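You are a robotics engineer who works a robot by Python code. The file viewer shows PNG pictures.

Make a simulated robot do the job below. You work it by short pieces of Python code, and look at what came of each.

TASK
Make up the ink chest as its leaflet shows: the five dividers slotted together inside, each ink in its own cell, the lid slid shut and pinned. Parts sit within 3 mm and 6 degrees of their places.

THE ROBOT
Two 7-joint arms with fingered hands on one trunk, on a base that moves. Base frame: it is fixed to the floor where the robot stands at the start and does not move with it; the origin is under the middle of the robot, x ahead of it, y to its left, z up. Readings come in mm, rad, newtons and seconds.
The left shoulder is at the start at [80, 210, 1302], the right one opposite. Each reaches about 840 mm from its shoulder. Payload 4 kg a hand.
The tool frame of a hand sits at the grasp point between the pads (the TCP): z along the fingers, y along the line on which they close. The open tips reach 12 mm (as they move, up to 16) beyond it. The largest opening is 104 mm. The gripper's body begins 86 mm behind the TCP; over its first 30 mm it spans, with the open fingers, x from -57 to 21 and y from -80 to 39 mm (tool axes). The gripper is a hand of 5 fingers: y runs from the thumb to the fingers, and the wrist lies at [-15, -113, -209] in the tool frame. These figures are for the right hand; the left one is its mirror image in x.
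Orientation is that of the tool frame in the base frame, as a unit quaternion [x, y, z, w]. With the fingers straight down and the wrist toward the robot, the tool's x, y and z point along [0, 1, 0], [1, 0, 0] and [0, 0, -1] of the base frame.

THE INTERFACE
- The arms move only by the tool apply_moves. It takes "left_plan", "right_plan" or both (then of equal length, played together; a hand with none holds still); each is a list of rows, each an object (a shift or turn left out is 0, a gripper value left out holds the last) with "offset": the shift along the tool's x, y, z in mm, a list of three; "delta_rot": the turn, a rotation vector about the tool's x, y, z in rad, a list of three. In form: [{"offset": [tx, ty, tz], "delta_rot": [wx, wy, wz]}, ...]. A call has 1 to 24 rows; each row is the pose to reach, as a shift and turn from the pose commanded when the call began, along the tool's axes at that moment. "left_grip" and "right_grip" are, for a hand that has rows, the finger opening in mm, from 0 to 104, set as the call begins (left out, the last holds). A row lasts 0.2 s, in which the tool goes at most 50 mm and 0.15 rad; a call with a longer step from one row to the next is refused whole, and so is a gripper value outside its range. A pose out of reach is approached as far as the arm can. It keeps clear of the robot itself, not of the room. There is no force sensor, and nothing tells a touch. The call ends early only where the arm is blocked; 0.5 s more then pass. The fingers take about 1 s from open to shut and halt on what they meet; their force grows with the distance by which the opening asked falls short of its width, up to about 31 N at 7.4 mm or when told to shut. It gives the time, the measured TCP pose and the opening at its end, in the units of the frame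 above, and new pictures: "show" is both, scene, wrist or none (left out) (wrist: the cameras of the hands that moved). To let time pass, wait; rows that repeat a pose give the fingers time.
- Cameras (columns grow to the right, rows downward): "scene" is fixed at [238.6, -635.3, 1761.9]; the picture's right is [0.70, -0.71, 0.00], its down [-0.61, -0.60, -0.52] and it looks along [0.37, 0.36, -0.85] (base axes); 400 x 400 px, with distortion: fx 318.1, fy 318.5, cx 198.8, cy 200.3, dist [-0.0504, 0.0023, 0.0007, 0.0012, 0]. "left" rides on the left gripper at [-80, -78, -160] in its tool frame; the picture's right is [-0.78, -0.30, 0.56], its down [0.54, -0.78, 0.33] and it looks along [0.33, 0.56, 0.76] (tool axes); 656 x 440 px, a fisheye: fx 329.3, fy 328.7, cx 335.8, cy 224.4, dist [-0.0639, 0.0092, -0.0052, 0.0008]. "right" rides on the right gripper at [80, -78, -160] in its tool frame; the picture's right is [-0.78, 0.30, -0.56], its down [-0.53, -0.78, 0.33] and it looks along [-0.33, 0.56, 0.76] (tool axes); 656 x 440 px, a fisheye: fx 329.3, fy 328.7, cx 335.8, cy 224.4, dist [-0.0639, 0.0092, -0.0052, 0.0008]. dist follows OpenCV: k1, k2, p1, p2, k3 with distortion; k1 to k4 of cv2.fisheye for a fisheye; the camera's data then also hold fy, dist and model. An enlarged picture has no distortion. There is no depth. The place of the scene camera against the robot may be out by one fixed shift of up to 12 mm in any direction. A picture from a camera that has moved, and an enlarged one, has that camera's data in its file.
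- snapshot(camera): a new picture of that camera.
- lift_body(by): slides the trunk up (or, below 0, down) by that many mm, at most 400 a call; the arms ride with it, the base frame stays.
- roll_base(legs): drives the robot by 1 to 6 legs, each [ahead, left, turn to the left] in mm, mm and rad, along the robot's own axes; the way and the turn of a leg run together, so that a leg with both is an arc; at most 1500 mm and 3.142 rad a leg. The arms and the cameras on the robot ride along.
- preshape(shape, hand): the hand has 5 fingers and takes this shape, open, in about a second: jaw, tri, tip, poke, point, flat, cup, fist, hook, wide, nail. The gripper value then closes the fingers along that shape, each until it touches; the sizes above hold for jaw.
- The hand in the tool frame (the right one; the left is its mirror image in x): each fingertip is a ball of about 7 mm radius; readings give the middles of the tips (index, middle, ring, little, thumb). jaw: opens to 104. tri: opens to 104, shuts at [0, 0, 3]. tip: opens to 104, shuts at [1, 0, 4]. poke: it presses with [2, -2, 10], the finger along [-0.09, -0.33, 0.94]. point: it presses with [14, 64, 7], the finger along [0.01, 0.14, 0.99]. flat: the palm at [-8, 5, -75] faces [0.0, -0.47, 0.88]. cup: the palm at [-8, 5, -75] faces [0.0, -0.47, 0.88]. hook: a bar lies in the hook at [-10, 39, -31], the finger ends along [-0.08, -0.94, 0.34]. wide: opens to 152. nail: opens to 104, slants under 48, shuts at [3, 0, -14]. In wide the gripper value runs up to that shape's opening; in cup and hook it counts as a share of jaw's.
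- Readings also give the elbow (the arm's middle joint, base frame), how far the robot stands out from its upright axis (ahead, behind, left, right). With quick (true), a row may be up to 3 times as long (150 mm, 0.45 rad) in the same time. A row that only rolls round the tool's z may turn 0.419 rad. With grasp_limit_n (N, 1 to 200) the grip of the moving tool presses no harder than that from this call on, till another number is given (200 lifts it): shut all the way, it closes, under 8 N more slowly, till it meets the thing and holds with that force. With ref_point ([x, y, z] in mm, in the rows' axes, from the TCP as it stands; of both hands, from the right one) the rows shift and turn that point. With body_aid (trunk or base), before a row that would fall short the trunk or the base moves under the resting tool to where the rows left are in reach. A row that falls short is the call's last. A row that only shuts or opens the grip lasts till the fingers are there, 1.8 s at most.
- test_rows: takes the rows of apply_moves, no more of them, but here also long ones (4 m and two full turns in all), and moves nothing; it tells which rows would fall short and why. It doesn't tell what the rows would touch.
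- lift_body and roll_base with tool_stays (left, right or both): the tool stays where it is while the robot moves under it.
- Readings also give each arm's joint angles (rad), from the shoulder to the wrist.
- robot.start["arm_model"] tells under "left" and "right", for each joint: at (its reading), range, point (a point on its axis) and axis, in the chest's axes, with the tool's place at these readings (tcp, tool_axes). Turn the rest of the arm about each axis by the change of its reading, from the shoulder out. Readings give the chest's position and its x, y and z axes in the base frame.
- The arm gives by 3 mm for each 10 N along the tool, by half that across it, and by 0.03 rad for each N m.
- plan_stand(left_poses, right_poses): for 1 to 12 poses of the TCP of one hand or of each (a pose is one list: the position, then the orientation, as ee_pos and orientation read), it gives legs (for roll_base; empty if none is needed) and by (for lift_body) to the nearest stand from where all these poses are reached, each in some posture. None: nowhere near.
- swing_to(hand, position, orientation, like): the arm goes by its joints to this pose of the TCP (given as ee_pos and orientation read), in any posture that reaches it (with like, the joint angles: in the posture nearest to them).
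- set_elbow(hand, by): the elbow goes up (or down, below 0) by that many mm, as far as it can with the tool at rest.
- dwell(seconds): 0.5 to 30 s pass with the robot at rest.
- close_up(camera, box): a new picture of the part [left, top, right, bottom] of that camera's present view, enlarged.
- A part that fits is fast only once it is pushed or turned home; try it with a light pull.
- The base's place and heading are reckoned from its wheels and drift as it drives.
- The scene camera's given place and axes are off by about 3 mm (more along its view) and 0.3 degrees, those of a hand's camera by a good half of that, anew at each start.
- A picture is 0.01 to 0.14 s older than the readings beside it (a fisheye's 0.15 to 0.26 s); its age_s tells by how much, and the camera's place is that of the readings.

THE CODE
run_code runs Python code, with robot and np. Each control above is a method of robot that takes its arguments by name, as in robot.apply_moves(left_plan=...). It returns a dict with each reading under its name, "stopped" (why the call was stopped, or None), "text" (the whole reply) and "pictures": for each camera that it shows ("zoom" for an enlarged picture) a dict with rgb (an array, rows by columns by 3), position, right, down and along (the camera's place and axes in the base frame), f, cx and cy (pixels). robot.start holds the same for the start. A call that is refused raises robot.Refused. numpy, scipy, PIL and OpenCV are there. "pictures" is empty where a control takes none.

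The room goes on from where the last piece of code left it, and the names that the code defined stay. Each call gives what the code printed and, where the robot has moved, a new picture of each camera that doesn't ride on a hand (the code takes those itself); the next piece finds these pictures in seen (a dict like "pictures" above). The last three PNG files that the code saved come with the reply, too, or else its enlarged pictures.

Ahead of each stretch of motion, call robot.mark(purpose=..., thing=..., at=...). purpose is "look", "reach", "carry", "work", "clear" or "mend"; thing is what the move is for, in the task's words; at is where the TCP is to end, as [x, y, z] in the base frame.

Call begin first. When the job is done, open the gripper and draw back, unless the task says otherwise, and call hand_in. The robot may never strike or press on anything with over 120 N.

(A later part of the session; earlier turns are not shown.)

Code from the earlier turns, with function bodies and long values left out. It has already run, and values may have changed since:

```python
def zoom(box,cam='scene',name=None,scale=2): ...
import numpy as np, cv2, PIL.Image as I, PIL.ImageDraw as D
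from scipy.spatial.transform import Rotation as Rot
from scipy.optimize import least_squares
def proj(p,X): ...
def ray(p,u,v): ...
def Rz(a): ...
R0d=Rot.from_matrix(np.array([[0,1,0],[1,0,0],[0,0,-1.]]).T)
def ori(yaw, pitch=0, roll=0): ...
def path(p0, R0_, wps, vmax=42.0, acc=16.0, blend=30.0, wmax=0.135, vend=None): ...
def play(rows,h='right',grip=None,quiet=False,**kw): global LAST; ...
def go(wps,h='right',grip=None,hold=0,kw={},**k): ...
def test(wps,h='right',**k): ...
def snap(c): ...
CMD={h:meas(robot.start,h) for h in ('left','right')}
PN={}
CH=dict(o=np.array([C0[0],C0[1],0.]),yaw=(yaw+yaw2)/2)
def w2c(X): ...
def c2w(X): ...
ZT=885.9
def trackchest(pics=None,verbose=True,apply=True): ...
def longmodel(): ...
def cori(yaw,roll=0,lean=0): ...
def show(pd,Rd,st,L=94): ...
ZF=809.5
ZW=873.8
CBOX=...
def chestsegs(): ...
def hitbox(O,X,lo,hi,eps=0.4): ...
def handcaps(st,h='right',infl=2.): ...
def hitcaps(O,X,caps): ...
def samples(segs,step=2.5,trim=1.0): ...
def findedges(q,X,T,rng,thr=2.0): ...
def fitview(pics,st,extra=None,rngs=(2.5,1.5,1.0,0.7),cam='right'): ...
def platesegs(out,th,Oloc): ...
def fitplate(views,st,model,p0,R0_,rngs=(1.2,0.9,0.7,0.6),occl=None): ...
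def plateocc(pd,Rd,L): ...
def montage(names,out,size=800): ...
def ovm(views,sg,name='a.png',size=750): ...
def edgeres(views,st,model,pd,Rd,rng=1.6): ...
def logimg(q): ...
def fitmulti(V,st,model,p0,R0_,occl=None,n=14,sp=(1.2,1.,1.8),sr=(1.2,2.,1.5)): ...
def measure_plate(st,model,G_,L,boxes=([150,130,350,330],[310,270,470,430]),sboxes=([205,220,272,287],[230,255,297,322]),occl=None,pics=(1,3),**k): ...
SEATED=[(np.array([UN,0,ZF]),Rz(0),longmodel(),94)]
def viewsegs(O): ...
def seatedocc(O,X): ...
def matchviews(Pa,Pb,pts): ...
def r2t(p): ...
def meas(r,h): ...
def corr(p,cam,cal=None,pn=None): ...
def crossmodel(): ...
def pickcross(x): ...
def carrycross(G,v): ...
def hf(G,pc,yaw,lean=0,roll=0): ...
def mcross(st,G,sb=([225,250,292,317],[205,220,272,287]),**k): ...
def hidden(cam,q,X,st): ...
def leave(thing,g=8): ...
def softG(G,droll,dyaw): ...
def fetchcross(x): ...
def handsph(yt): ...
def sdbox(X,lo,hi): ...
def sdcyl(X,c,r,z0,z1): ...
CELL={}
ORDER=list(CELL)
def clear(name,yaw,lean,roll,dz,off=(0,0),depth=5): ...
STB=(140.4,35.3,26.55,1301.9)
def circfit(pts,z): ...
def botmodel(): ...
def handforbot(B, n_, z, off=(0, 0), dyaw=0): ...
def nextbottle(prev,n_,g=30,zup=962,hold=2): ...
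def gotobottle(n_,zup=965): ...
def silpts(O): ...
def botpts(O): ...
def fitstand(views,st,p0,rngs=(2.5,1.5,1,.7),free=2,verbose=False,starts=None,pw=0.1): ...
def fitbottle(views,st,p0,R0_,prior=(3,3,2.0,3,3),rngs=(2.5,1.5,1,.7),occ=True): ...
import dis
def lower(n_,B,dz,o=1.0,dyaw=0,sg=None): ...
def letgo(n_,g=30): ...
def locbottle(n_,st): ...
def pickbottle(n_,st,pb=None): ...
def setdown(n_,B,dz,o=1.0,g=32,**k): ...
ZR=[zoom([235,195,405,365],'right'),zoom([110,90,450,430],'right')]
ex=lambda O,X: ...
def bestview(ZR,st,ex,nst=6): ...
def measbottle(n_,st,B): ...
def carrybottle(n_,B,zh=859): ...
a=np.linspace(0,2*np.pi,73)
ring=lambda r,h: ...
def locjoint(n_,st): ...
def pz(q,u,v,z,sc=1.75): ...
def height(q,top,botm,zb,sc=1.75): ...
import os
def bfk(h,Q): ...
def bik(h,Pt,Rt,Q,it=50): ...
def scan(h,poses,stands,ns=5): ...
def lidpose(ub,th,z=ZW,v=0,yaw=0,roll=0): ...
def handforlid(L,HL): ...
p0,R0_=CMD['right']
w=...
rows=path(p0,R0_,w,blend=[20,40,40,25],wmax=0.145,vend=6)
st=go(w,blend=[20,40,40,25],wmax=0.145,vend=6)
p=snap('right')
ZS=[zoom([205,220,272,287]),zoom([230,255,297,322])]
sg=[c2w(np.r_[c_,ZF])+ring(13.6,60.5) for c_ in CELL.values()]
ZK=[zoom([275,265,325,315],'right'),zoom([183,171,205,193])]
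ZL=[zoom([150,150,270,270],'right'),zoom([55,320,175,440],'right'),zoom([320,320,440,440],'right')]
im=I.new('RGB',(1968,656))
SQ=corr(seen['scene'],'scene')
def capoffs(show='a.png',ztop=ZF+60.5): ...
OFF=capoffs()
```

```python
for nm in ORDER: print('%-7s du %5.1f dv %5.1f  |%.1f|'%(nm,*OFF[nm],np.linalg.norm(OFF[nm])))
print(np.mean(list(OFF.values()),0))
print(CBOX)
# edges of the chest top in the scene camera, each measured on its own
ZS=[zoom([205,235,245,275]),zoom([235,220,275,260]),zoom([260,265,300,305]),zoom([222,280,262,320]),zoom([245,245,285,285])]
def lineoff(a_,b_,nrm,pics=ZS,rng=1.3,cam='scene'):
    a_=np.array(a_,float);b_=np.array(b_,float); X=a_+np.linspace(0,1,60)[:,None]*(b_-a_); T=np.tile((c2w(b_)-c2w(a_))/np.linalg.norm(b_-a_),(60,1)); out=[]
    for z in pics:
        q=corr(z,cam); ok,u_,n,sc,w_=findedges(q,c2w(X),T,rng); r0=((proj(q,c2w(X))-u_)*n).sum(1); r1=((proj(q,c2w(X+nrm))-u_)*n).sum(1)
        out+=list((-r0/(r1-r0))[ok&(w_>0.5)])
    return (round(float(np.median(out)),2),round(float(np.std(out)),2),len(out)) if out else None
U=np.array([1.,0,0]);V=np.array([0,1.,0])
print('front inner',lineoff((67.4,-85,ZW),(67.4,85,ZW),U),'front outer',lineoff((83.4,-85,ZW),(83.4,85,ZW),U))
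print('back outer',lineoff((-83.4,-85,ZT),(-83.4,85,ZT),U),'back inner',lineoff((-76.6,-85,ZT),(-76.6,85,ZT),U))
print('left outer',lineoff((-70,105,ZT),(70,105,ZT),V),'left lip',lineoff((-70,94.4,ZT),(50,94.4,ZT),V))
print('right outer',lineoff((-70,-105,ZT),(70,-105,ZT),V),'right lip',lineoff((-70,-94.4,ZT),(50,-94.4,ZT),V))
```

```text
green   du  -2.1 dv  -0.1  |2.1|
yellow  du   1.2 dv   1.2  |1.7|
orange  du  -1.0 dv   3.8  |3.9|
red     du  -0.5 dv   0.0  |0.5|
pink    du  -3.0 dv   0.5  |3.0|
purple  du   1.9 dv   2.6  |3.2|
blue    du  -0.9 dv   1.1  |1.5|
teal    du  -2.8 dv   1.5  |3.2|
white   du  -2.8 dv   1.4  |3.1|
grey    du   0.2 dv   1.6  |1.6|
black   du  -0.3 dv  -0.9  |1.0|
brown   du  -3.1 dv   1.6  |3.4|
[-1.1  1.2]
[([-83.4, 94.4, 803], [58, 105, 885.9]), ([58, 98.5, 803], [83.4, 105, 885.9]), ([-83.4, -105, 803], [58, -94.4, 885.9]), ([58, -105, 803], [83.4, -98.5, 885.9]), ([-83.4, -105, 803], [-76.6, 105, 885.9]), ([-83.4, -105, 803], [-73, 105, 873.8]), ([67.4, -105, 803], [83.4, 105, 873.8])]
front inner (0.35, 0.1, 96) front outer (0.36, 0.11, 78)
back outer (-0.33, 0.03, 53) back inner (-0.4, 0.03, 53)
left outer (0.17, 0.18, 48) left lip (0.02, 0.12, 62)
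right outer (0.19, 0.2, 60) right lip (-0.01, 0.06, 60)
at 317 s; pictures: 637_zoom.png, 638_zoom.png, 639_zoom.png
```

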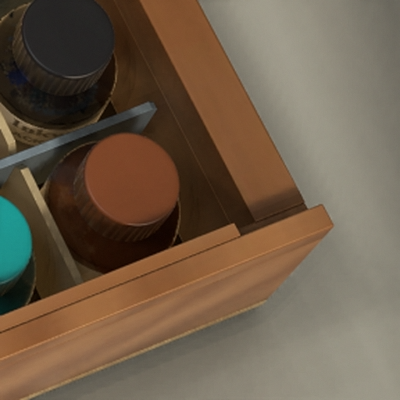

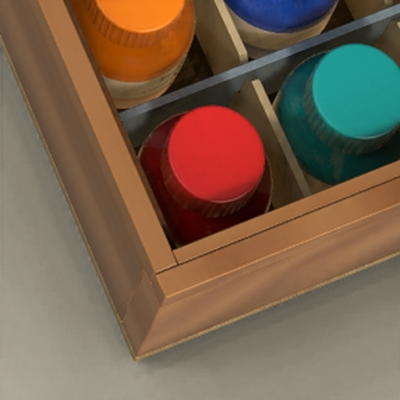

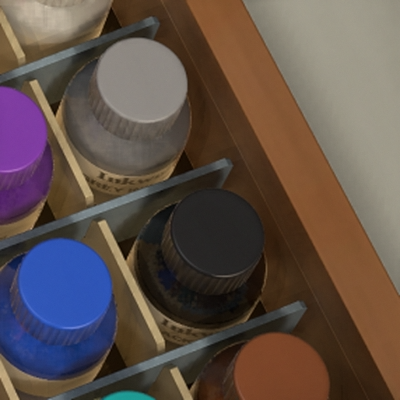

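```python
import glob
fs=sorted(glob.glob('*.png'),key=os.path.getmtime); print(os.getcwd(),len(fs),fs[-30:])
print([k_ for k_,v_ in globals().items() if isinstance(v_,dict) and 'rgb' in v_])
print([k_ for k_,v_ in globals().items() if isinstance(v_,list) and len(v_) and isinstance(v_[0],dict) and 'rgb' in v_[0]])
print(len(PN))
```

```text
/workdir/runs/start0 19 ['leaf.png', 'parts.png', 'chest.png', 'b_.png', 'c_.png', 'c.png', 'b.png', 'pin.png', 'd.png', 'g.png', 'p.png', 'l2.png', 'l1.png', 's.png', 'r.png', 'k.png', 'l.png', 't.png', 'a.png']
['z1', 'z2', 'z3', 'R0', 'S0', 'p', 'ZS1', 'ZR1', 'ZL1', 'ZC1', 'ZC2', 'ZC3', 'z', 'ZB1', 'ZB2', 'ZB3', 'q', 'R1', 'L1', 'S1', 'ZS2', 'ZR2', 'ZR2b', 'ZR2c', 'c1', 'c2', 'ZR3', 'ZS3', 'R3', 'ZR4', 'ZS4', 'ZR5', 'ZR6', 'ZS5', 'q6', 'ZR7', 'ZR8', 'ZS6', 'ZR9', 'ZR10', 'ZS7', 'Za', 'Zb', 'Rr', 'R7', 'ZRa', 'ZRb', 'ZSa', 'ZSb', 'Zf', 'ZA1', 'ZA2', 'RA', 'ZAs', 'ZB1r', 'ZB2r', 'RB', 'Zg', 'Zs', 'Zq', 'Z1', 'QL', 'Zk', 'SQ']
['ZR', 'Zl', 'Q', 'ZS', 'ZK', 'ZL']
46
at 317 s; pictures: none, as the robot has not moved
```

```python
def fitcap(views,c0,free=3,r0=13.5,starts=((0,0),(1,1),(-1,1),(1,-1),(-1,-1)),stt=None):
    aa=np.linspace(0,2*np.pi,90,endpoint=False); N=np.c_[np.cos(aa),np.sin(aa),0*aa]; T=np.c_[-np.sin(aa),np.cos(aa),0*aa]; best=None
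    qs=[corr(z,c_) for c_,z in views]; f_=lambda x:c0+np.r_[x,np.zeros(3-len(x))]+N*r0
    for s0 in starts:
        x=np.r_[s0,0.][:free].astype(float)
        for rng in (1.5,1.0,0.7,0.6):
            E=[findedges(q,f_(x),T,rng) for q in qs]
            rf=lambda x:[(((proj(q,f_(x))-u_)*n).sum(1)/sc) for q,(ok,u_,n,sc,w_) in zip(qs,E)]
            x=least_squares(lambda x:np.r_[np.concatenate([(r_*e_[4])[e_[0]] for r_,e_ in zip(rf(x),E)])/0.2,x/10],x,loss='cauchy').x
        s_=[float((np.exp(-0.5*(r_/0.25)**2)*e_[4])[e_[0]].sum()) for r_,e_ in zip(rf(x),E)]
        if best is None or sum(s_)>sum(best[0]): best=(s_,x)
    return c0+np.r_[best[1],np.zeros(3-free)],best[0]
sg=[]
for nm in ORDER[:7]:
    c_=c2w(np.r_[CELL[nm]+OFF[nm],ZF+60.5]); uv=proj(SQ,c_[None]).ravel(); z=zoom([uv[0]-12,uv[1]-12,uv[0]+12,uv[1]+12])
    a1,s1=fitcap([('right',ZR[1])],c_,free=2); a2,s2=fitcap([('right',ZR[1]),('scene',z)],0.5*(a1+c_))
    print('%-7s scene'%nm,OFF[nm],'wrist',w2c(a1)[:2]-CELL[nm],np.round(s1),'joint',w2c(a2)-np.r_[CELL[nm],ZF],np.round(s2)); sg.append(a1+ring(13.5,0))
print(w2c(corr(ZR[1],'right')['position']))
ovm([('right',ZR[1])],sg+[(c2w(s_),(0,255,255)) for s_ in viewsegs(ZR[0]['position'])],'a.png',1312)
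```

```text
green   scene [-2.1 -0.1] wrist [-2.  -0.2] [74.] joint [-2.2 -0.5 61.2] [74. 78.]
yellow  scene [1.2 1.2] wrist [1.3 1.2] [84.] joint [ 1.   1.  61.4] [85. 81.]
orange  scene [-1.   3.8] wrist [-0.8  3.6] [80.] joint [-1.   3.7 60.8] [76. 77.]
red     scene [-0.5  0. ] wrist [-0.2 -0.1] [76.] joint [-0.4 -0.  60.8] [74. 78.]
pink    scene [-3.   0.5] wrist [-3.   0.5] [79.] joint [-3.3  0.2 61.2] [81. 74.]
purple  scene [1.9 2.6] wrist [2.  2.6] [76.] joint [ 1.7  2.4 61.2] [78. 77.]
blue    scene [-0.9  1.1] wrist [-0.9  1.3] [79.] joint [-0.8  1.2 60.3] [77. 76.]
[ -98.1  -13.2 1075.9]
at 317 s; pictures: a.png
```

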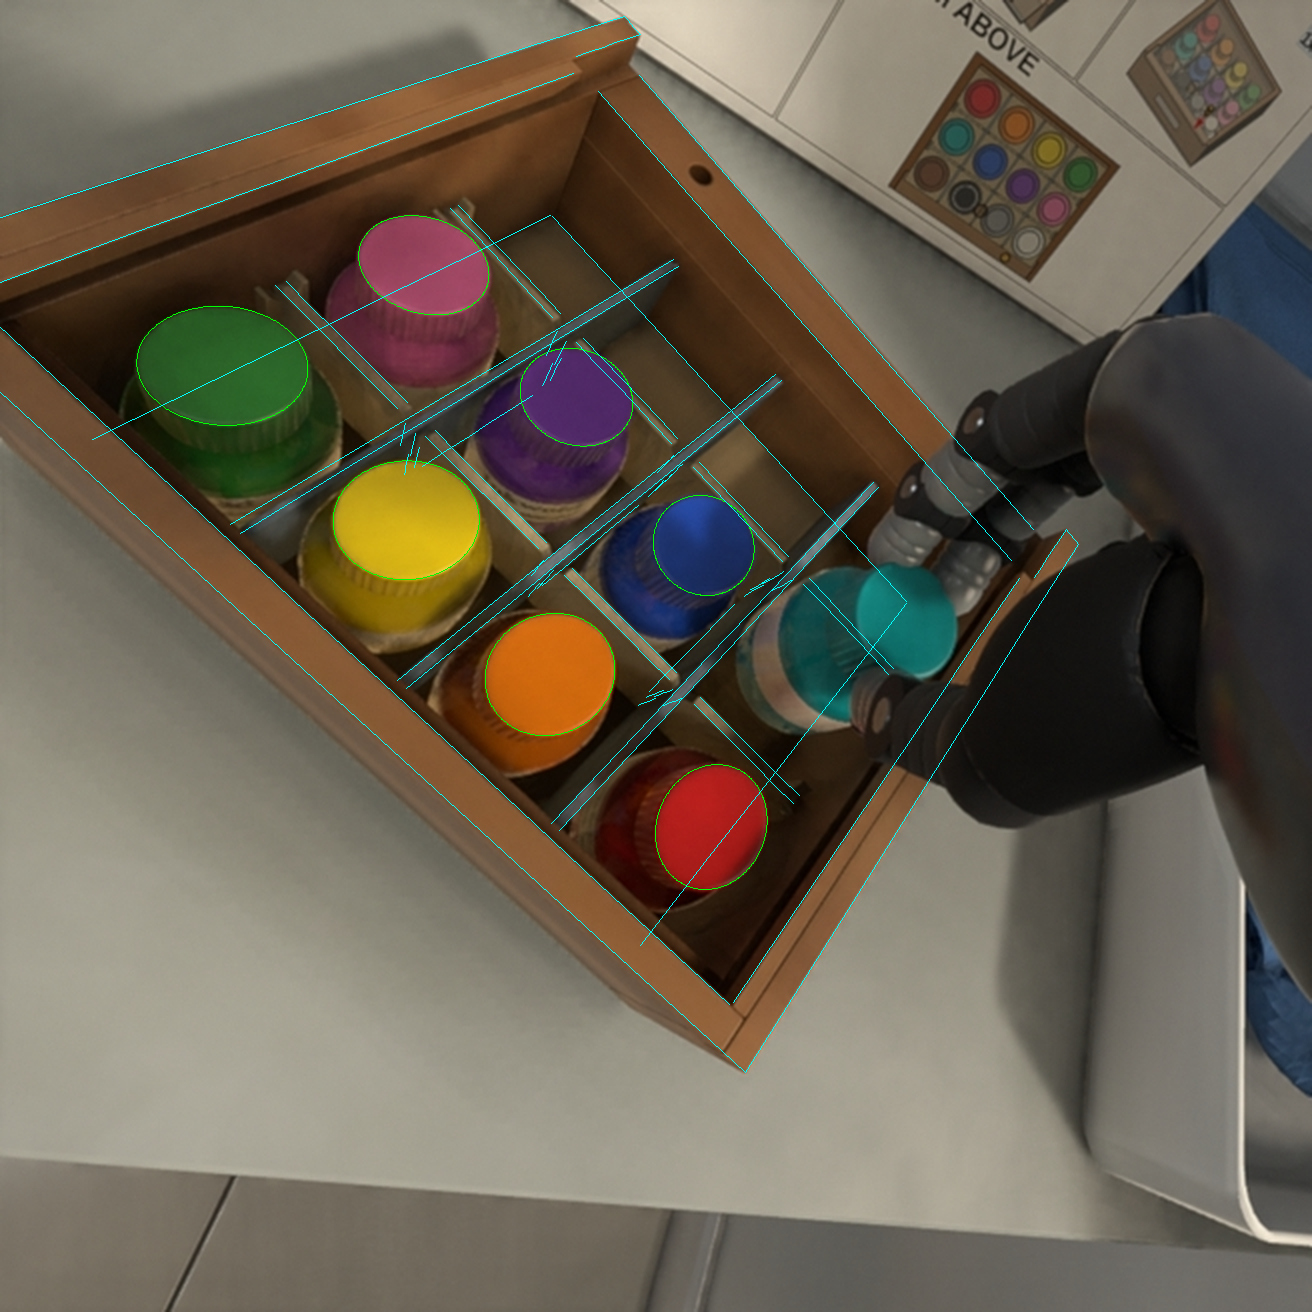

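```python
robot.mark(purpose='mend',thing='inks off centre in their cells',at=c2w(np.array([15,70,862.])).tolist())
r=robot.preshape(shape='poke',hand='right'); print(r['right_fingertips'],r['right_finger_gap'],r['stopped']); st=r
p=snap('right'); I.fromarray(p['rgb']).save('r.png')
z=zoom([165,135,235,205],'scene','s.png',2)
Zt=zoom([270,215,400,345],'right','k.png',1)
```

```text
[[1.9, 3.9, 3.2], [-8.8, -2.7, -41.7], [-24.6, -7.4, -50.4], [-39.1, -9.0, -55.4], [10.9, -0.1, -36.6]] 0.0 None
at 319 s; pictures: scene, r.png, s.png, k.png
```

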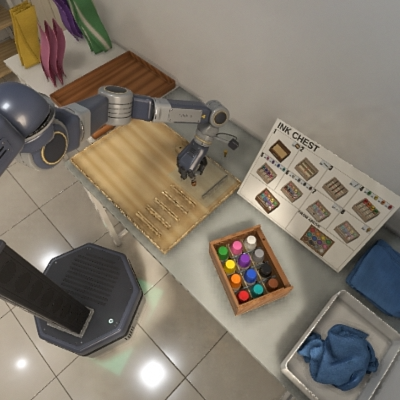

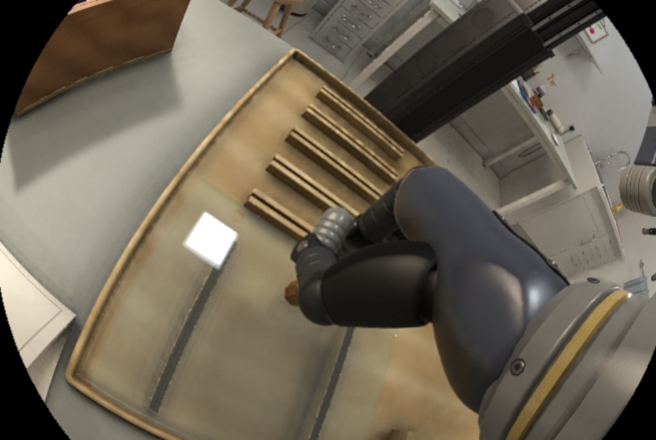

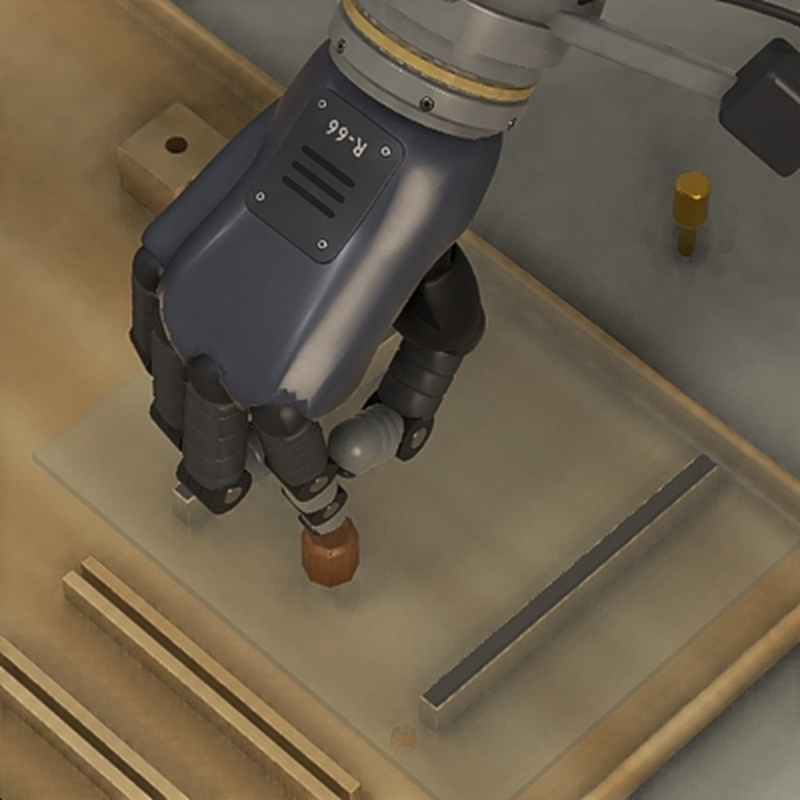

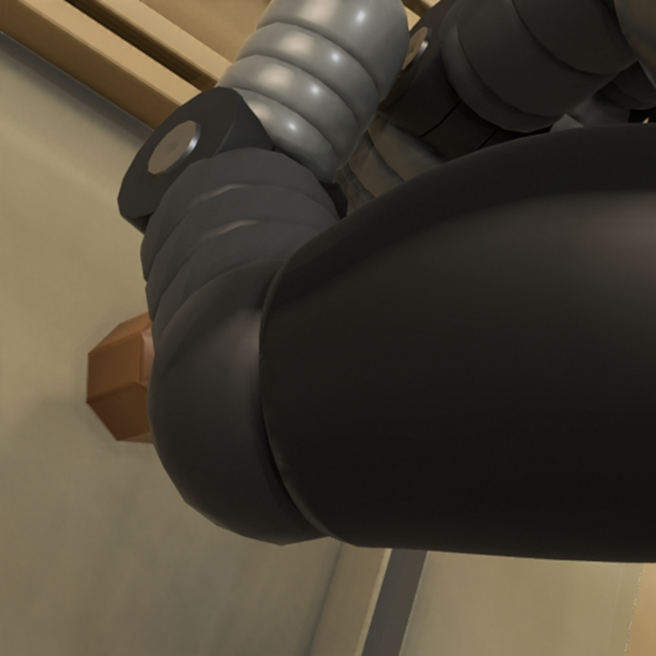

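```python
r=robot.preshape(shape='point',hand='right'); print(r['right_fingertips'],r['right_finger_gap'],r['stopped']); st=r
p=snap('right'); I.fromarray(p['rgb']).save('r.png')
z=zoom([160,140,230,210],'scene','s.png',2); ZPs=z
Zt=zoom([290,150,390,250],'right','k.png',1)
```

```text
[[13.8, 59.2, 1.6], [-10.0, -7.0, -55.3], [-25.0, -11.0, -57.7], [-37.5, -10.1, -62.0], [18.5, 32.4, -26.8]] 0.0 None
at 320 s; pictures: scene, r.png, s.png, k.png
```

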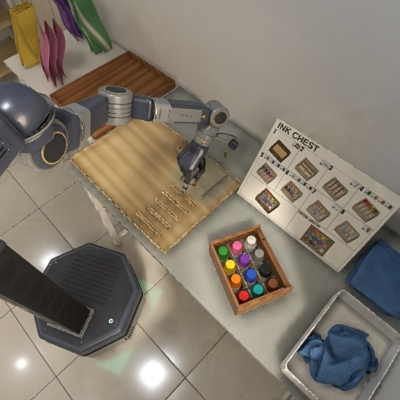

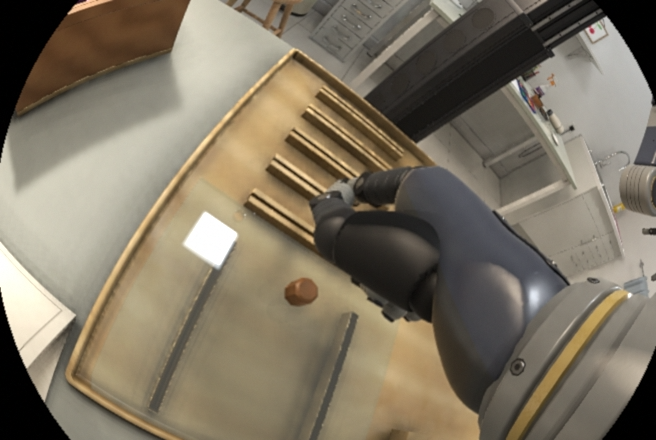

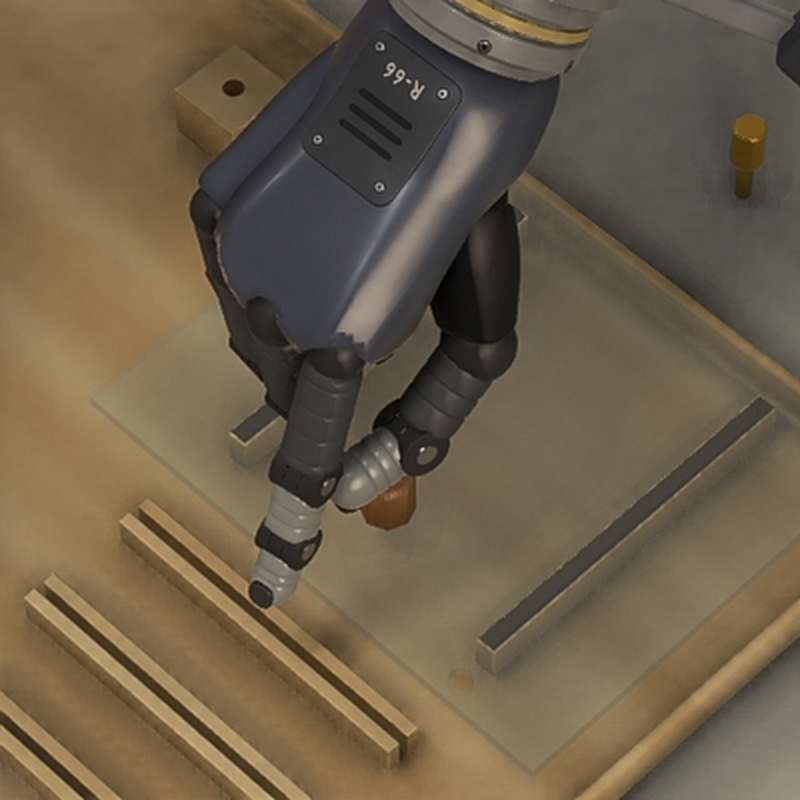

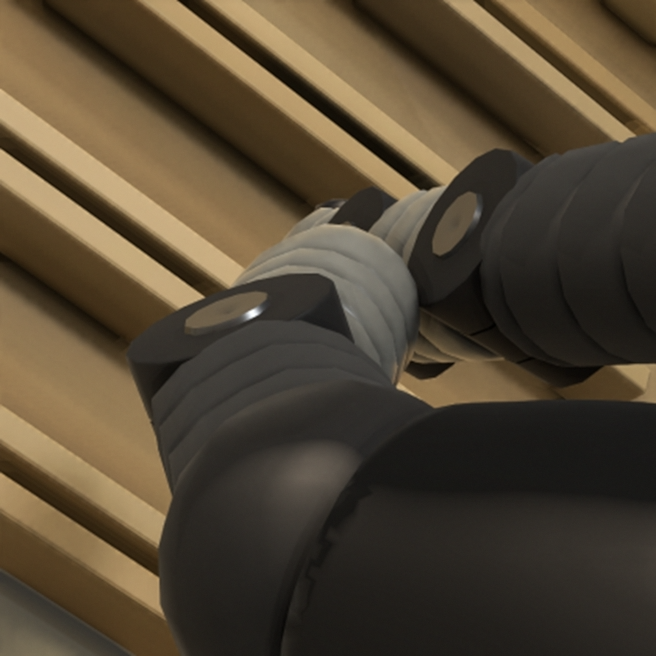

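```python
TIP=np.array([13.8,59.2,1.6]); TIPC=np.zeros(3)   # fingertip in the tool frame; its correction in the chest frame
def pori(tilt=9,yaw=-90): return Rz(CH['yaw'])*Rz(yaw)*R0d*Rot.from_euler('x',tilt,degrees=True)
print(pori().apply([0.01,0.14,0.99]),pori().apply(np.array([18.5,32.4,-26.8])-TIP))
def tipto(c,R): return c2w(np.array(c,float)-TIPC)-R.apply(TIP),R
R_=pori(); d=OFF['orange']; c0=np.r_[CELL['orange']+d-np.array([-0.15,1])/np.hypot(.15,1)*23.0,882]
p0,R0_=CMD['right']; e=tipto(c0,R_)
w=[([p0[0],p0[1],935],R0_),([e[0][0],e[0][1],940],R_),e]
t=test(w,blend=[30,25],vend=5).split('\n')[0]; print(t)
print(scan('right',[tipto(np.r_[c_,862],R_) for c_ in [(-50,-42),(15,-70),(58,-85),(0,5),(15,72),(58,60)]],[STB])[0])
robot.mark(purpose='mend',thing='orange ink, off centre in its cell',at=e[0].tolist())
if 'every row' in t and abs(pori().apply([0.01,0.14,0.99])[2])>0.995:
    st=go(w,blend=[30,25],vend=5); print(st['right_fingertips'],st['right_joint angles'])
    uv=proj(SQ,c2w(c0)[None]).ravel(); Zs=zoom([uv[0]-20,uv[1]-20,uv[0]+20,uv[1]+20])
    def ball(c,q,r=7.3):
        d=c-q['position']; d/=np.linalg.norm(d); a_=np.cross(d,[0,0,1.]); a_/=np.linalg.norm(a_); b_=np.cross(d,a_); return c+r*(np.cos(a)[:,None]*a_+np.sin(a)[:,None]*b_)
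    ovm([('scene',Zs)],[ball(c2w(c0),corr(Zs,'scene'))],'a.png',800)
    p=snap('right'); I.fromarray(p['rgb']).save('r.png')
```

```text
[ 0.  0. -1.] [13.5 18.1 32.2]
every row is in reach
[[0.9 1.  0.8 0.9 0.9 0.9]]
t 323.7 right pos [ 517.4 -481.9  892.5] err [ 0.8  1.3 -0.3] rot err(mrad) [-1.   1.8 -0.7] gap 0.0 stopped None
[[14.3, 59.0, 2.6], [-9.5, -8.1, -56.6], [-25.2, -9.0, -61.8], [-37.0, -9.8, -66.6], [16.4, 30.8, -27.2]] [0.492, 0.948, 1.607, 1.501, -1.178, -1.063, 0.503]
at 324 s; pictures: scene, a.png, r.png
```

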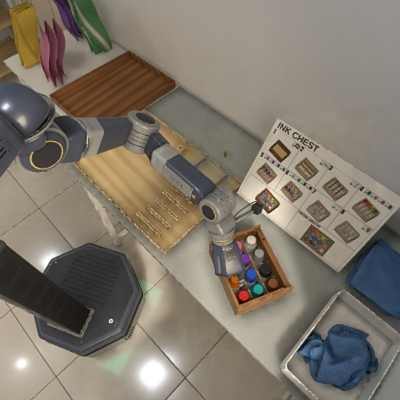

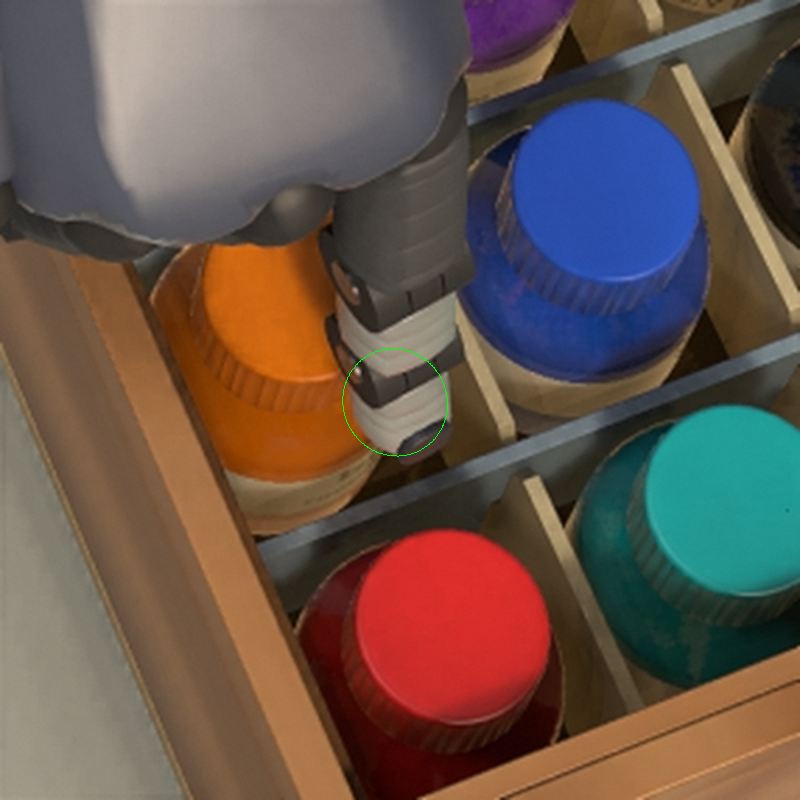

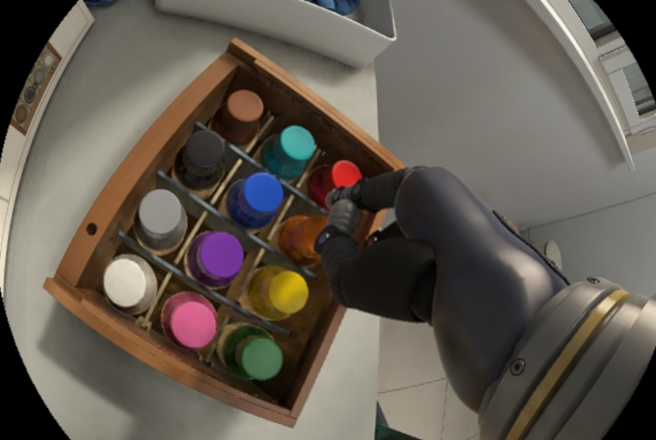

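```python
TIPC=np.array([0.6,0,0.])
def nudgepts(nm,n,s,gap=2.0,z0=861.5,z1=868.):
    n=np.array(n,float); n/=np.linalg.norm(n); c=CELL[nm]+OFF[nm]-n*20.6
    return [np.r_[c-n*gap,884],np.r_[c-n*gap,z0],np.r_[c,z0+0.5],np.r_[c+n*s,z1],np.r_[c+n*(s-0.5),z1+8],np.r_[c+n*(s-1),886]]
def nudgerows(P,R):
    # down, in and up at a slant, out
    a_,b_,c_,d_,e_,f_=P; z=lambda p,zz:np.r_[p[:2],zz]
    pts=[z(a_,876),z(a_,867),b_,c_,c_+(d_-c_)*0.35,c_+(d_-c_)*0.7,d_,0.5*(d_+e_),e_,f_]
    return [tipto(p,R) for p in pts]
def remeasure(names):
    for nm in names:
        c_=c2w(np.r_[CELL[nm]+0.5*OFF[nm],ZF+60.8]); uv=proj(SQ,c_[None]).ravel(); z=zoom([uv[0]-12,uv[1]-12,uv[0]+12,uv[1]+12])
        a1,s1=fitcap([('scene',z)],c_,free=2,starts=[(a_,b_) for a_ in (-2.5,0,2.5) for b_ in (-2.5,0,2.5)]); d=w2c(a1)[:2]-CELL[nm]; print('%-7s'%nm,OFF[nm],'->',d,'|%.1f|'%np.linalg.norm(d),'score',np.round(s1))
        if s1[0]>40: OFF[nm]=d
R_=pori(); P=nudgepts('orange',(-0.15,1),3.0); rows=nudgerows(P,R_)
Pn=nudgepts('teal',(-1,0.25),3.0); nx=tipto(Pn[0],R_)
rows+=path(*rows[-1],[(0.5*(rows[-1][0]+nx[0])+[0,0,6],R_),nx],blend=[20],vend=6)
st=play(rows); print(len(rows))
uv=proj(SQ,c2w(Pn[0])[None]).ravel(); Zs=zoom([uv[0]-35,uv[1]-25,uv[0]+15,uv[1]+25])
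ovm([('scene',Zs)],[ball(c2w(Pn[0]),corr(Zs,'scene'),6.9)],'a.png',800)
remeasure(['orange','red']); trackchest(apply=False)
```

```text
t 327.1 right pos [ 560.4 -539.2  894. ] err [-0.6  0.6 -0.8] rot err(mrad) [-0.5  3.7 -0.5] gap 0.0 stopped None
15
orange  [-1.   3.8] -> [-1.3  3.8] |4.0| score [80.]
red     [-0.5  0. ] -> [-0.6 -0. ] |0.6| score [81.]
chest [566.63, -522.96, -24.64] moved [0. 0.] -0.02 n 8 rms 0.06
at 327 s; pictures: scene, a.png
```

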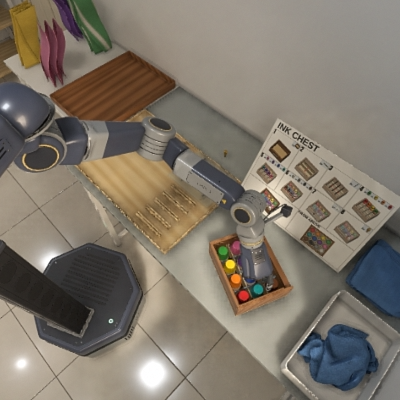

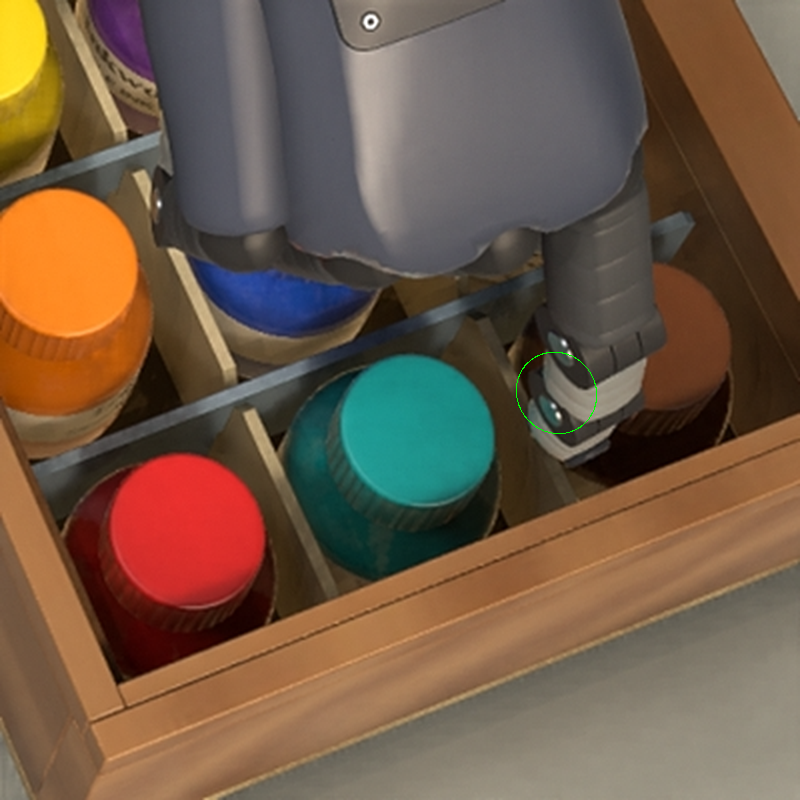

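```python
print(st['right_fingertips'],st['right_finger_gap'],st['text'][:1500])
pm,Rm=meas(st,'right'); print(w2c(pm+Rm.apply(st['right_fingertips'][0])),Pn[0])
```

```text
[[13.1, 63.3, -0.1], [-9.5, -8.1, -56.6], [-25.2, -9.0, -61.8], [-37.0, -9.8, -66.6], [16.4, 30.8, -27.2]] 0.0 time: 327.1
left_ee_pos: [327.8, 515.5, 1071.3]
left_orientation: [0.488, 0.873, 0.001, -0.001]
left_finger_gap: 103.7
left_shape: jaw
left_fingertips: [[-6.8, 58.6, 3.1], [11.3, 58.7, 3.8], [28.0, 60.4, -0.4], [43.0, 56.5, -18.9], [-0.1, -59.4, 2.1]]
left_joint angles: [-0.323, 0.792, 1.197, 2.196, -0.288, -2.014, -1.031]
left_elbow: [327.8, 266.5, 1087.9]
right_ee_pos: [560.4, -542.0, 894.0]
right_orientation: [0.974, -0.213, 0.015, -0.076]
right_finger_gap: 0.0
right_shape: point
right_fingertips: [[13.1, 63.3, -0.1], [-9.5, -8.1, -56.6], [-25.2, -9.0, -61.8], [-37.0, -9.8, -66.6], [16.4, 30.8, -27.2]]
right_joint angles: [0.721, 1.016, 1.456, 1.18, -1.309, -1.058, 0.658]
right_elbow: [555.0, -168.0, 1142.6]
right joints allow a turn about the tool's z of: [1.047, -2.618]
trunk travel left (down, up): [-677.0, 163.0]
robot x, y, heading: [140.8, 31.7, 0.461]
stands out: [459.0, 270.0, 413.0, 764.0]
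chest position: [142.4, 31.5, 1301.9]
chest axes: [[0.8946, 0.4469, -0.002], [-0.4469, 0.8946, 0.001], [0.0023, 0.0, 1.0]]
[ 14.2 -79.9 884.3] [ 16.4 -75.8 884. ]
at 327 s; pictures: none, as the robot has not moved
```

```python
TIP=np.array([13.5,63.2,0.0]); TIPC=np.array([0.3,-0.3,0])
robot.mark(purpose='mend',thing='teal ink, off centre in its cell',at=tipto(np.r_[CELL['teal']+[15,-5],865],R_)[0].tolist())
P=nudgepts('teal',(-1,0.25),4.0,z1=866); rows=nudgerows(P,R_)[:7]
st=play(rows); print(st['right_fingertips'][0])
def capnow(nm,d0,show='a.png'):
    c_=c2w(np.r_[CELL[nm]+d0,ZF+61.8]); uv=proj(SQ,c_[None]).ravel(); z=zoom([uv[0]-14,uv[1]-14,uv[0]+14,uv[1]+14])
    a1,s1=fitcap([('scene',z)],c_,free=2,starts=[(a_,b_) for a_ in (-2.5,0,2.5) for b_ in (-2.5,0,2.5)]); d=w2c(a1)[:2]-CELL[nm]; print(nm,'top at',d,np.round(s1))
    pm,Rm=CMD['right']; ovm([('scene',z)],[a1+ring(13.5,0),(ball(pm+Rm.apply(TIP),corr(z,'scene'),6.9),(255,0,255))]+[(c2w(s_),(0,255,255)) for s_ in viewsegs(SQ['position'])],show,700); return d
capnow('teal',OFF['teal']+[-2,0.5]); trackchest(apply=False)
```

```text
t 328.9 right pos [ 559.5 -532.2  874.7] err [ 0.7 -0.  -1.2] rot err(mrad) [1.  1.2 1.3] gap 0.0 stopped None
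[13.8, 62.7, -0.1]
Traceback (most recent call last):
  File "code146", line 9, in <module>
    capnow('teal',OFF['teal']+[-2,0.5]); trackchest(apply=False)
    ~~~~~~^^^^^^^^^^^^^^^^^^^^^^^^^^^^^
  File "code146", line 6, in capnow
    c_=c2w(np.r_[CELL[nm]+d0,ZF+61.8]); uv=proj(SQ,c_[None]).ravel(); z=zoom([uv[0]-14,uv[1]-14,uv[0]+14,uv[1]+14])
                                           ~~~~^^^^^^^^^^^^^
TypeError: 'scipy.spatial.transform._rotation.Rotation' object is not callable
at 329 s; pictures: scene
```

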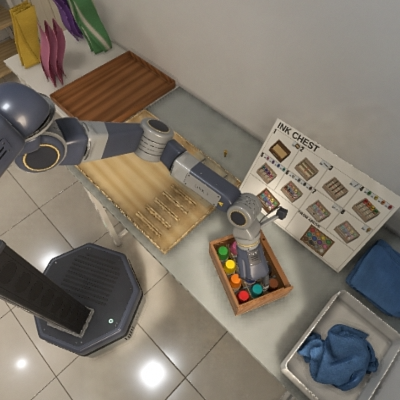

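```python
import types
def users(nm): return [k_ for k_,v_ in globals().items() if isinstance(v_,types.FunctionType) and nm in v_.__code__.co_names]
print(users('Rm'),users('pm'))
dis.dis(ray)
print([ (i_.opname,i_.argval) for i_ in dis.get_instructions(proj)][:40])
```

```text
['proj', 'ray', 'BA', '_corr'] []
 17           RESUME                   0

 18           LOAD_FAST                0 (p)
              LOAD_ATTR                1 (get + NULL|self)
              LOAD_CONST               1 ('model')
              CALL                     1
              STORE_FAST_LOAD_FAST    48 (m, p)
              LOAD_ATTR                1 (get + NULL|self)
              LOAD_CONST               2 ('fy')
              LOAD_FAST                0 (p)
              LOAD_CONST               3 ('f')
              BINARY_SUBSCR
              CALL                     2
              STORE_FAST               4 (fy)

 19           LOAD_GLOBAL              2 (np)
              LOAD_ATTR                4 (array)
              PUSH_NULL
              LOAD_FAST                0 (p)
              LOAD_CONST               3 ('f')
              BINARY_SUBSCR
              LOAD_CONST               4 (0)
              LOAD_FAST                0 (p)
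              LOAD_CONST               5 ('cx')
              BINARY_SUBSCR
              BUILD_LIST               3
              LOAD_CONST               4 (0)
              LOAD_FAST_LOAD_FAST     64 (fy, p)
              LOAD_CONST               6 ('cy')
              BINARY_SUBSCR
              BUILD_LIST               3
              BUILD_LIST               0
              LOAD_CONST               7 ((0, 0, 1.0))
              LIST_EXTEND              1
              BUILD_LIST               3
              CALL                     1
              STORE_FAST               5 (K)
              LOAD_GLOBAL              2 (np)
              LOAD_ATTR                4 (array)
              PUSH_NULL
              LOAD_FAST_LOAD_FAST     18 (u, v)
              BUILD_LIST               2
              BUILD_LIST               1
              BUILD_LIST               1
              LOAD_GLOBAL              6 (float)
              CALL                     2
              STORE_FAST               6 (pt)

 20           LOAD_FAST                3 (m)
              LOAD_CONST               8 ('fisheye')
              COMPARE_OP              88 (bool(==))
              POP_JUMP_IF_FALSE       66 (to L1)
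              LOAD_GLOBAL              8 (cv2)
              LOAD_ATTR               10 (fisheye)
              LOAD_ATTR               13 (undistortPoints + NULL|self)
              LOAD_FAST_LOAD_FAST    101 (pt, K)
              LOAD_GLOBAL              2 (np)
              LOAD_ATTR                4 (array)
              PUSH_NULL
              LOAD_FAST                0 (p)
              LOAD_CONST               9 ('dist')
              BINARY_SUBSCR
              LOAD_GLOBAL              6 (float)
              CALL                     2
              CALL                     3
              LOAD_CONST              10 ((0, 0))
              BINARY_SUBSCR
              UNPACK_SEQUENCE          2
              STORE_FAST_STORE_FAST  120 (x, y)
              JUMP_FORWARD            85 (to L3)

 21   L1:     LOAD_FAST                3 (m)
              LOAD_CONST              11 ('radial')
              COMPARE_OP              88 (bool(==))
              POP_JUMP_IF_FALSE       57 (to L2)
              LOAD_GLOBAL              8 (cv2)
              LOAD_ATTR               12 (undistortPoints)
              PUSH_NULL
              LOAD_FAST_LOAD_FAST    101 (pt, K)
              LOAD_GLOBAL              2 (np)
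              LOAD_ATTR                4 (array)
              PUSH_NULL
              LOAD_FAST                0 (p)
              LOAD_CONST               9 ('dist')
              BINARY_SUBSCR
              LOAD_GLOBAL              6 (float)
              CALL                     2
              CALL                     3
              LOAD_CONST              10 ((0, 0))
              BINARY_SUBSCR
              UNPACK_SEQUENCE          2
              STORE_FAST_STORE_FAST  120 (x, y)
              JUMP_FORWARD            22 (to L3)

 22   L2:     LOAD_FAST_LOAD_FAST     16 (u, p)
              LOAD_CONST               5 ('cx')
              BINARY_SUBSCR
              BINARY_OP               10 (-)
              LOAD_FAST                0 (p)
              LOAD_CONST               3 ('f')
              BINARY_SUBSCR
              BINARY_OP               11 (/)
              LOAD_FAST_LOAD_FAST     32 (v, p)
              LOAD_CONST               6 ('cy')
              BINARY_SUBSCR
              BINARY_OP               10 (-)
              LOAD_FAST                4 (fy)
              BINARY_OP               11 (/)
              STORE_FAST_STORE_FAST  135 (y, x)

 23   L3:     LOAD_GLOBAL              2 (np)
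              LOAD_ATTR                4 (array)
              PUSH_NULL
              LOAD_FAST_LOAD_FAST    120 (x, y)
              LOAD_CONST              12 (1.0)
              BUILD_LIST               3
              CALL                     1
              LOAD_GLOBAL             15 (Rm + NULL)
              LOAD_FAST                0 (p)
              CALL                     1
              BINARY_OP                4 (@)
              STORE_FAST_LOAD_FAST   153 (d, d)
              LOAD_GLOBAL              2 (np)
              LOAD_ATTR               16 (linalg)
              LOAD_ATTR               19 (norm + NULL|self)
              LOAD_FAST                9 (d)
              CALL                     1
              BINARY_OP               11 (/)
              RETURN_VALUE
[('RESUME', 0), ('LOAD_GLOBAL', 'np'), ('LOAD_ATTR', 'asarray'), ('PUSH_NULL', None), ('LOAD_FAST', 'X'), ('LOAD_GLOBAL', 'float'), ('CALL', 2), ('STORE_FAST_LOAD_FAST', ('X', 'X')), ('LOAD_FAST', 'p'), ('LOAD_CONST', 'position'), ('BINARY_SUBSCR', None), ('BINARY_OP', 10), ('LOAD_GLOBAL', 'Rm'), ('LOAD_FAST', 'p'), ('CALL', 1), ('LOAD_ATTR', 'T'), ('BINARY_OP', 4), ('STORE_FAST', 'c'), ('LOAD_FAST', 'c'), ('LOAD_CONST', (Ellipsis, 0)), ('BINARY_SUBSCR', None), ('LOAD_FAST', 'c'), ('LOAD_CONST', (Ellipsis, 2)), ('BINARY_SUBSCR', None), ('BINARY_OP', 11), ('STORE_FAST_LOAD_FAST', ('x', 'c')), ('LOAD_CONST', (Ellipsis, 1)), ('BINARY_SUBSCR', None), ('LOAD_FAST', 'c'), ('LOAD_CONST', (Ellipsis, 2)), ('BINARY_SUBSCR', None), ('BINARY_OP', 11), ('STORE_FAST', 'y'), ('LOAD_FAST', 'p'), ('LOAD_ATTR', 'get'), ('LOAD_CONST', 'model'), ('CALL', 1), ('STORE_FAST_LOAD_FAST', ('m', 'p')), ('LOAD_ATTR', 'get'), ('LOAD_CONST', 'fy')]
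at 329 s; pictures: none, as the robot has not moved
```

```python
def Rm(p): return np.array([p['right'],p['down'],p['along']],float)
def gl(co):
    s_={i_.argval for i_ in dis.get_instructions(co) if i_.opname=='LOAD_GLOBAL'}
    for c_ in co.co_consts:
        if isinstance(c_,types.CodeType): s_|=gl(c_)
    return s_
dep={}
for k_,v_ in list(globals().items()):
    if isinstance(v_,types.FunctionType) and v_.__globals__ is globals():
        for g_ in gl(v_.__code__):
            if g_ in globals() and not isinstance(globals()[g_],(types.FunctionType,types.ModuleType)): dep.setdefault(g_,[]).append(k_)
print({k_:v_[:4] for k_,v_ in dep.items()})
capnow('teal',OFF['teal']+[-2,0.5]); trackchest(apply=False)
```

```text
{'robot': ['zoom', 'play', 'test', 'snap'], 'S0': ['T3'], 'L0': ['T3'], 'R0': ['T3'], 'Rot': ['Rz', 'ori', 'ik', 'meas'], 'R0d': ['ori', 'cori', 'show', 'fetchcross'], 'AM': ['mkarm', 'bfk', 'bik', 'scan'], 'ARM': ['fk', 'ik'], 'q0': ['marg'], 'ODO': ['meas', 'corr', 'r2t'], 'Slerp': ['path'], 'CMD': ['torows', 'report', 'play', 'go'], 'OBS': ['addobs', 'BA'], 'OLDV': ['corr'], 'PTS': ['BA'], 'PN': ['BA', 'campose', 'fitview', 'measure_plate'], 'TOOLOBS': ['BA'], 'CAL': ['BA', '_corr'], 'CH': ['w2c', 'c2w', 'onplane', 'inch'], 'CM': ['campose'], 'REF': ['trackchest'], 'ZF': ['chestsegs', '_cs', 'viewsegs', 'clear'], 'ZW': ['chestsegs', '_cs'], 'ZT': ['chestsegs', '_cs'], 'CBOX': ['fitview', 'fitplate', 'edgeres', 'clear'], 'R1': ['hidden'], 'HM': ['hidden'], '_gc': ['logimg'], 'SCORE': ['fitmulti'], 'SEATED': ['viewsegs', 'seatedocc'], 'UC': ['carrycross'], 'BX': ['mcross'], 'CELL': ['clear', 'handforbot', 'measbottle', 'nextbottle'], 'ORDER': ['clear', 'capoffs'], 'HB': ['clear', 'pickbottle', 'locbottle', 'locjoint'], 'HS': ['clear'], 'q': ['circfit'],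 'BC': ['botmodel', 'botpts'], 'PLACED': ['fitbottle', 'measbottle', 'nextbottle', 'letgo'], 'PY': ['pickbottle', 'nextbottle', 'gotobottle'], 'PLAN': ['handforbot', 'carrybottle', 'lower'], 'bot': ['nextbottle', 'gotobottle', 'locbottle', 'locjoint'], 'st': ['setdown'], 'pb': ['ex'], 'a': ['ring', 'ball'], 'seen': ['locjoint'], 'SQ': ['capoffs', 'remeasure', 'capnow'], 'TIPC': ['tipto'], 'TIP': ['tipto', 'capnow'], 'OFF': ['nudgepts', 'remeasure']}
teal top at [-5.1  2.4] [74.]
chest [566.62, -522.95, -24.64] moved [0. 0.] -0.01 n 9 rms 0.06
at 329 s; pictures: a.png
```

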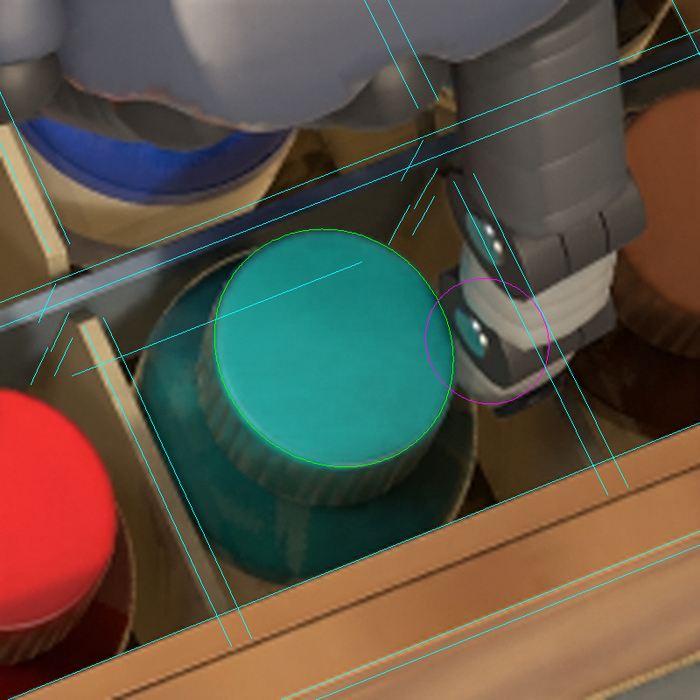

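```python
n=np.array([-1,0.1]); n/=np.linalg.norm(n); c=P[3]+np.r_[n*2.0,2.5]
st=play([tipto(0.5*(c+P[3]),R_),tipto(c,R_)]); print(st['right_fingertips'][0])
capnow('teal',np.array([-6.5,2.5])); trackchest(apply=False)
z=zoom([230,110,340,220],'right','r.png',1)
```

```text
t 329.5 right pos [ 557.6 -531.1  877.6] err [ 0.6  0.1 -0.8] rot err(mrad) [1.4 3.1 1.4] gap 0.0 stopped None
[13.8, 62.7, -0.1]
teal top at [-7.  3.] [70.]
chest [566.61, -522.94, -24.63] moved [0. 0.] -0.01 n 9 rms 0.08
at 330 s; pictures: scene, a.png, r.png
```

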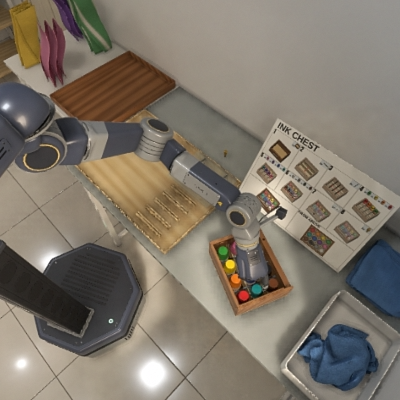

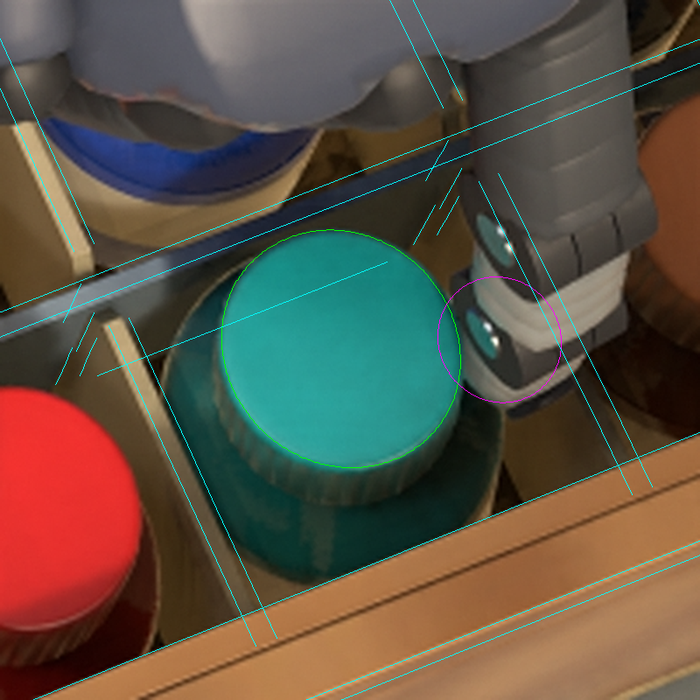

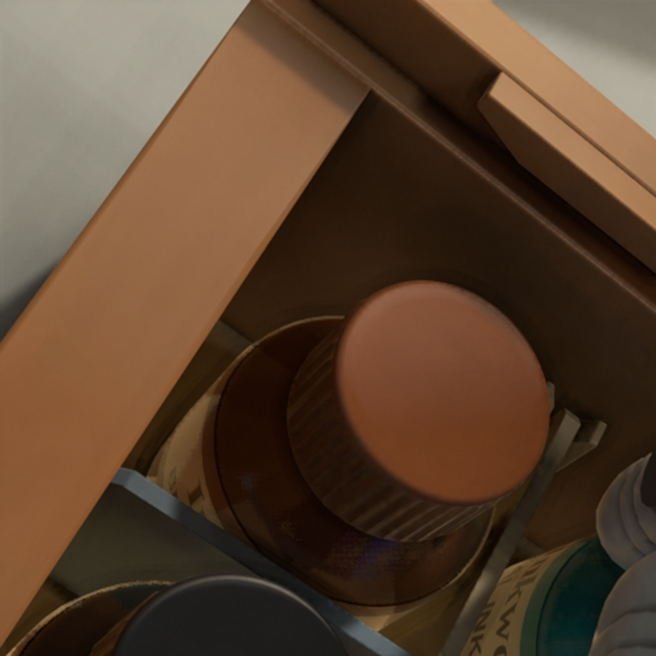

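```python
TIPC=np.array([0.8,-0.5,0])
cb=np.array([58.8,-84.3,884.])
pts=[c+[0.3,0,3],c+[1,0,6],c+[2.5,0,11],c+[4,0,19]]
rows=[tipto(p_,R_) for p_ in pts]; rows+=path(*rows[-1],[tipto([35,-76,893],R_),tipto(cb,R_)],blend=[15],vend=5)
robot.mark(purpose='mend',thing='brown ink, off centre in its cell',at=tipto(np.r_[cb[:2],865],R_)[0].tolist())
st=play(rows); print(st['right_fingertips'][0])
def tipview(c,show='a.png'):
    uv=proj(SQ,c2w(c)[None]).ravel(); Zs=zoom([uv[0]-14,uv[1]-14,uv[0]+14,uv[1]+14])
    ovm([('scene',Zs)],[ball(c2w(c),corr(Zs,'scene'),6.9)],show,700)
tipview(cb); remeasure(['teal'])
z=zoom([260,130,380,250],'right','r.png',1)
```

```text
t 331.5 right pos [ 599.7 -561.2  893.8] err [ 1.6 -0.3 -0.1] rot err(mrad) [ 1.4  3.3 -0.5] gap 0.0 stopped None
[13.8, 62.7, -0.1]
teal    [-2.8  1.5] -> [0.5 1.5] |1.6| score [78.]
at 332 s; pictures: scene, a.png, r.png
```

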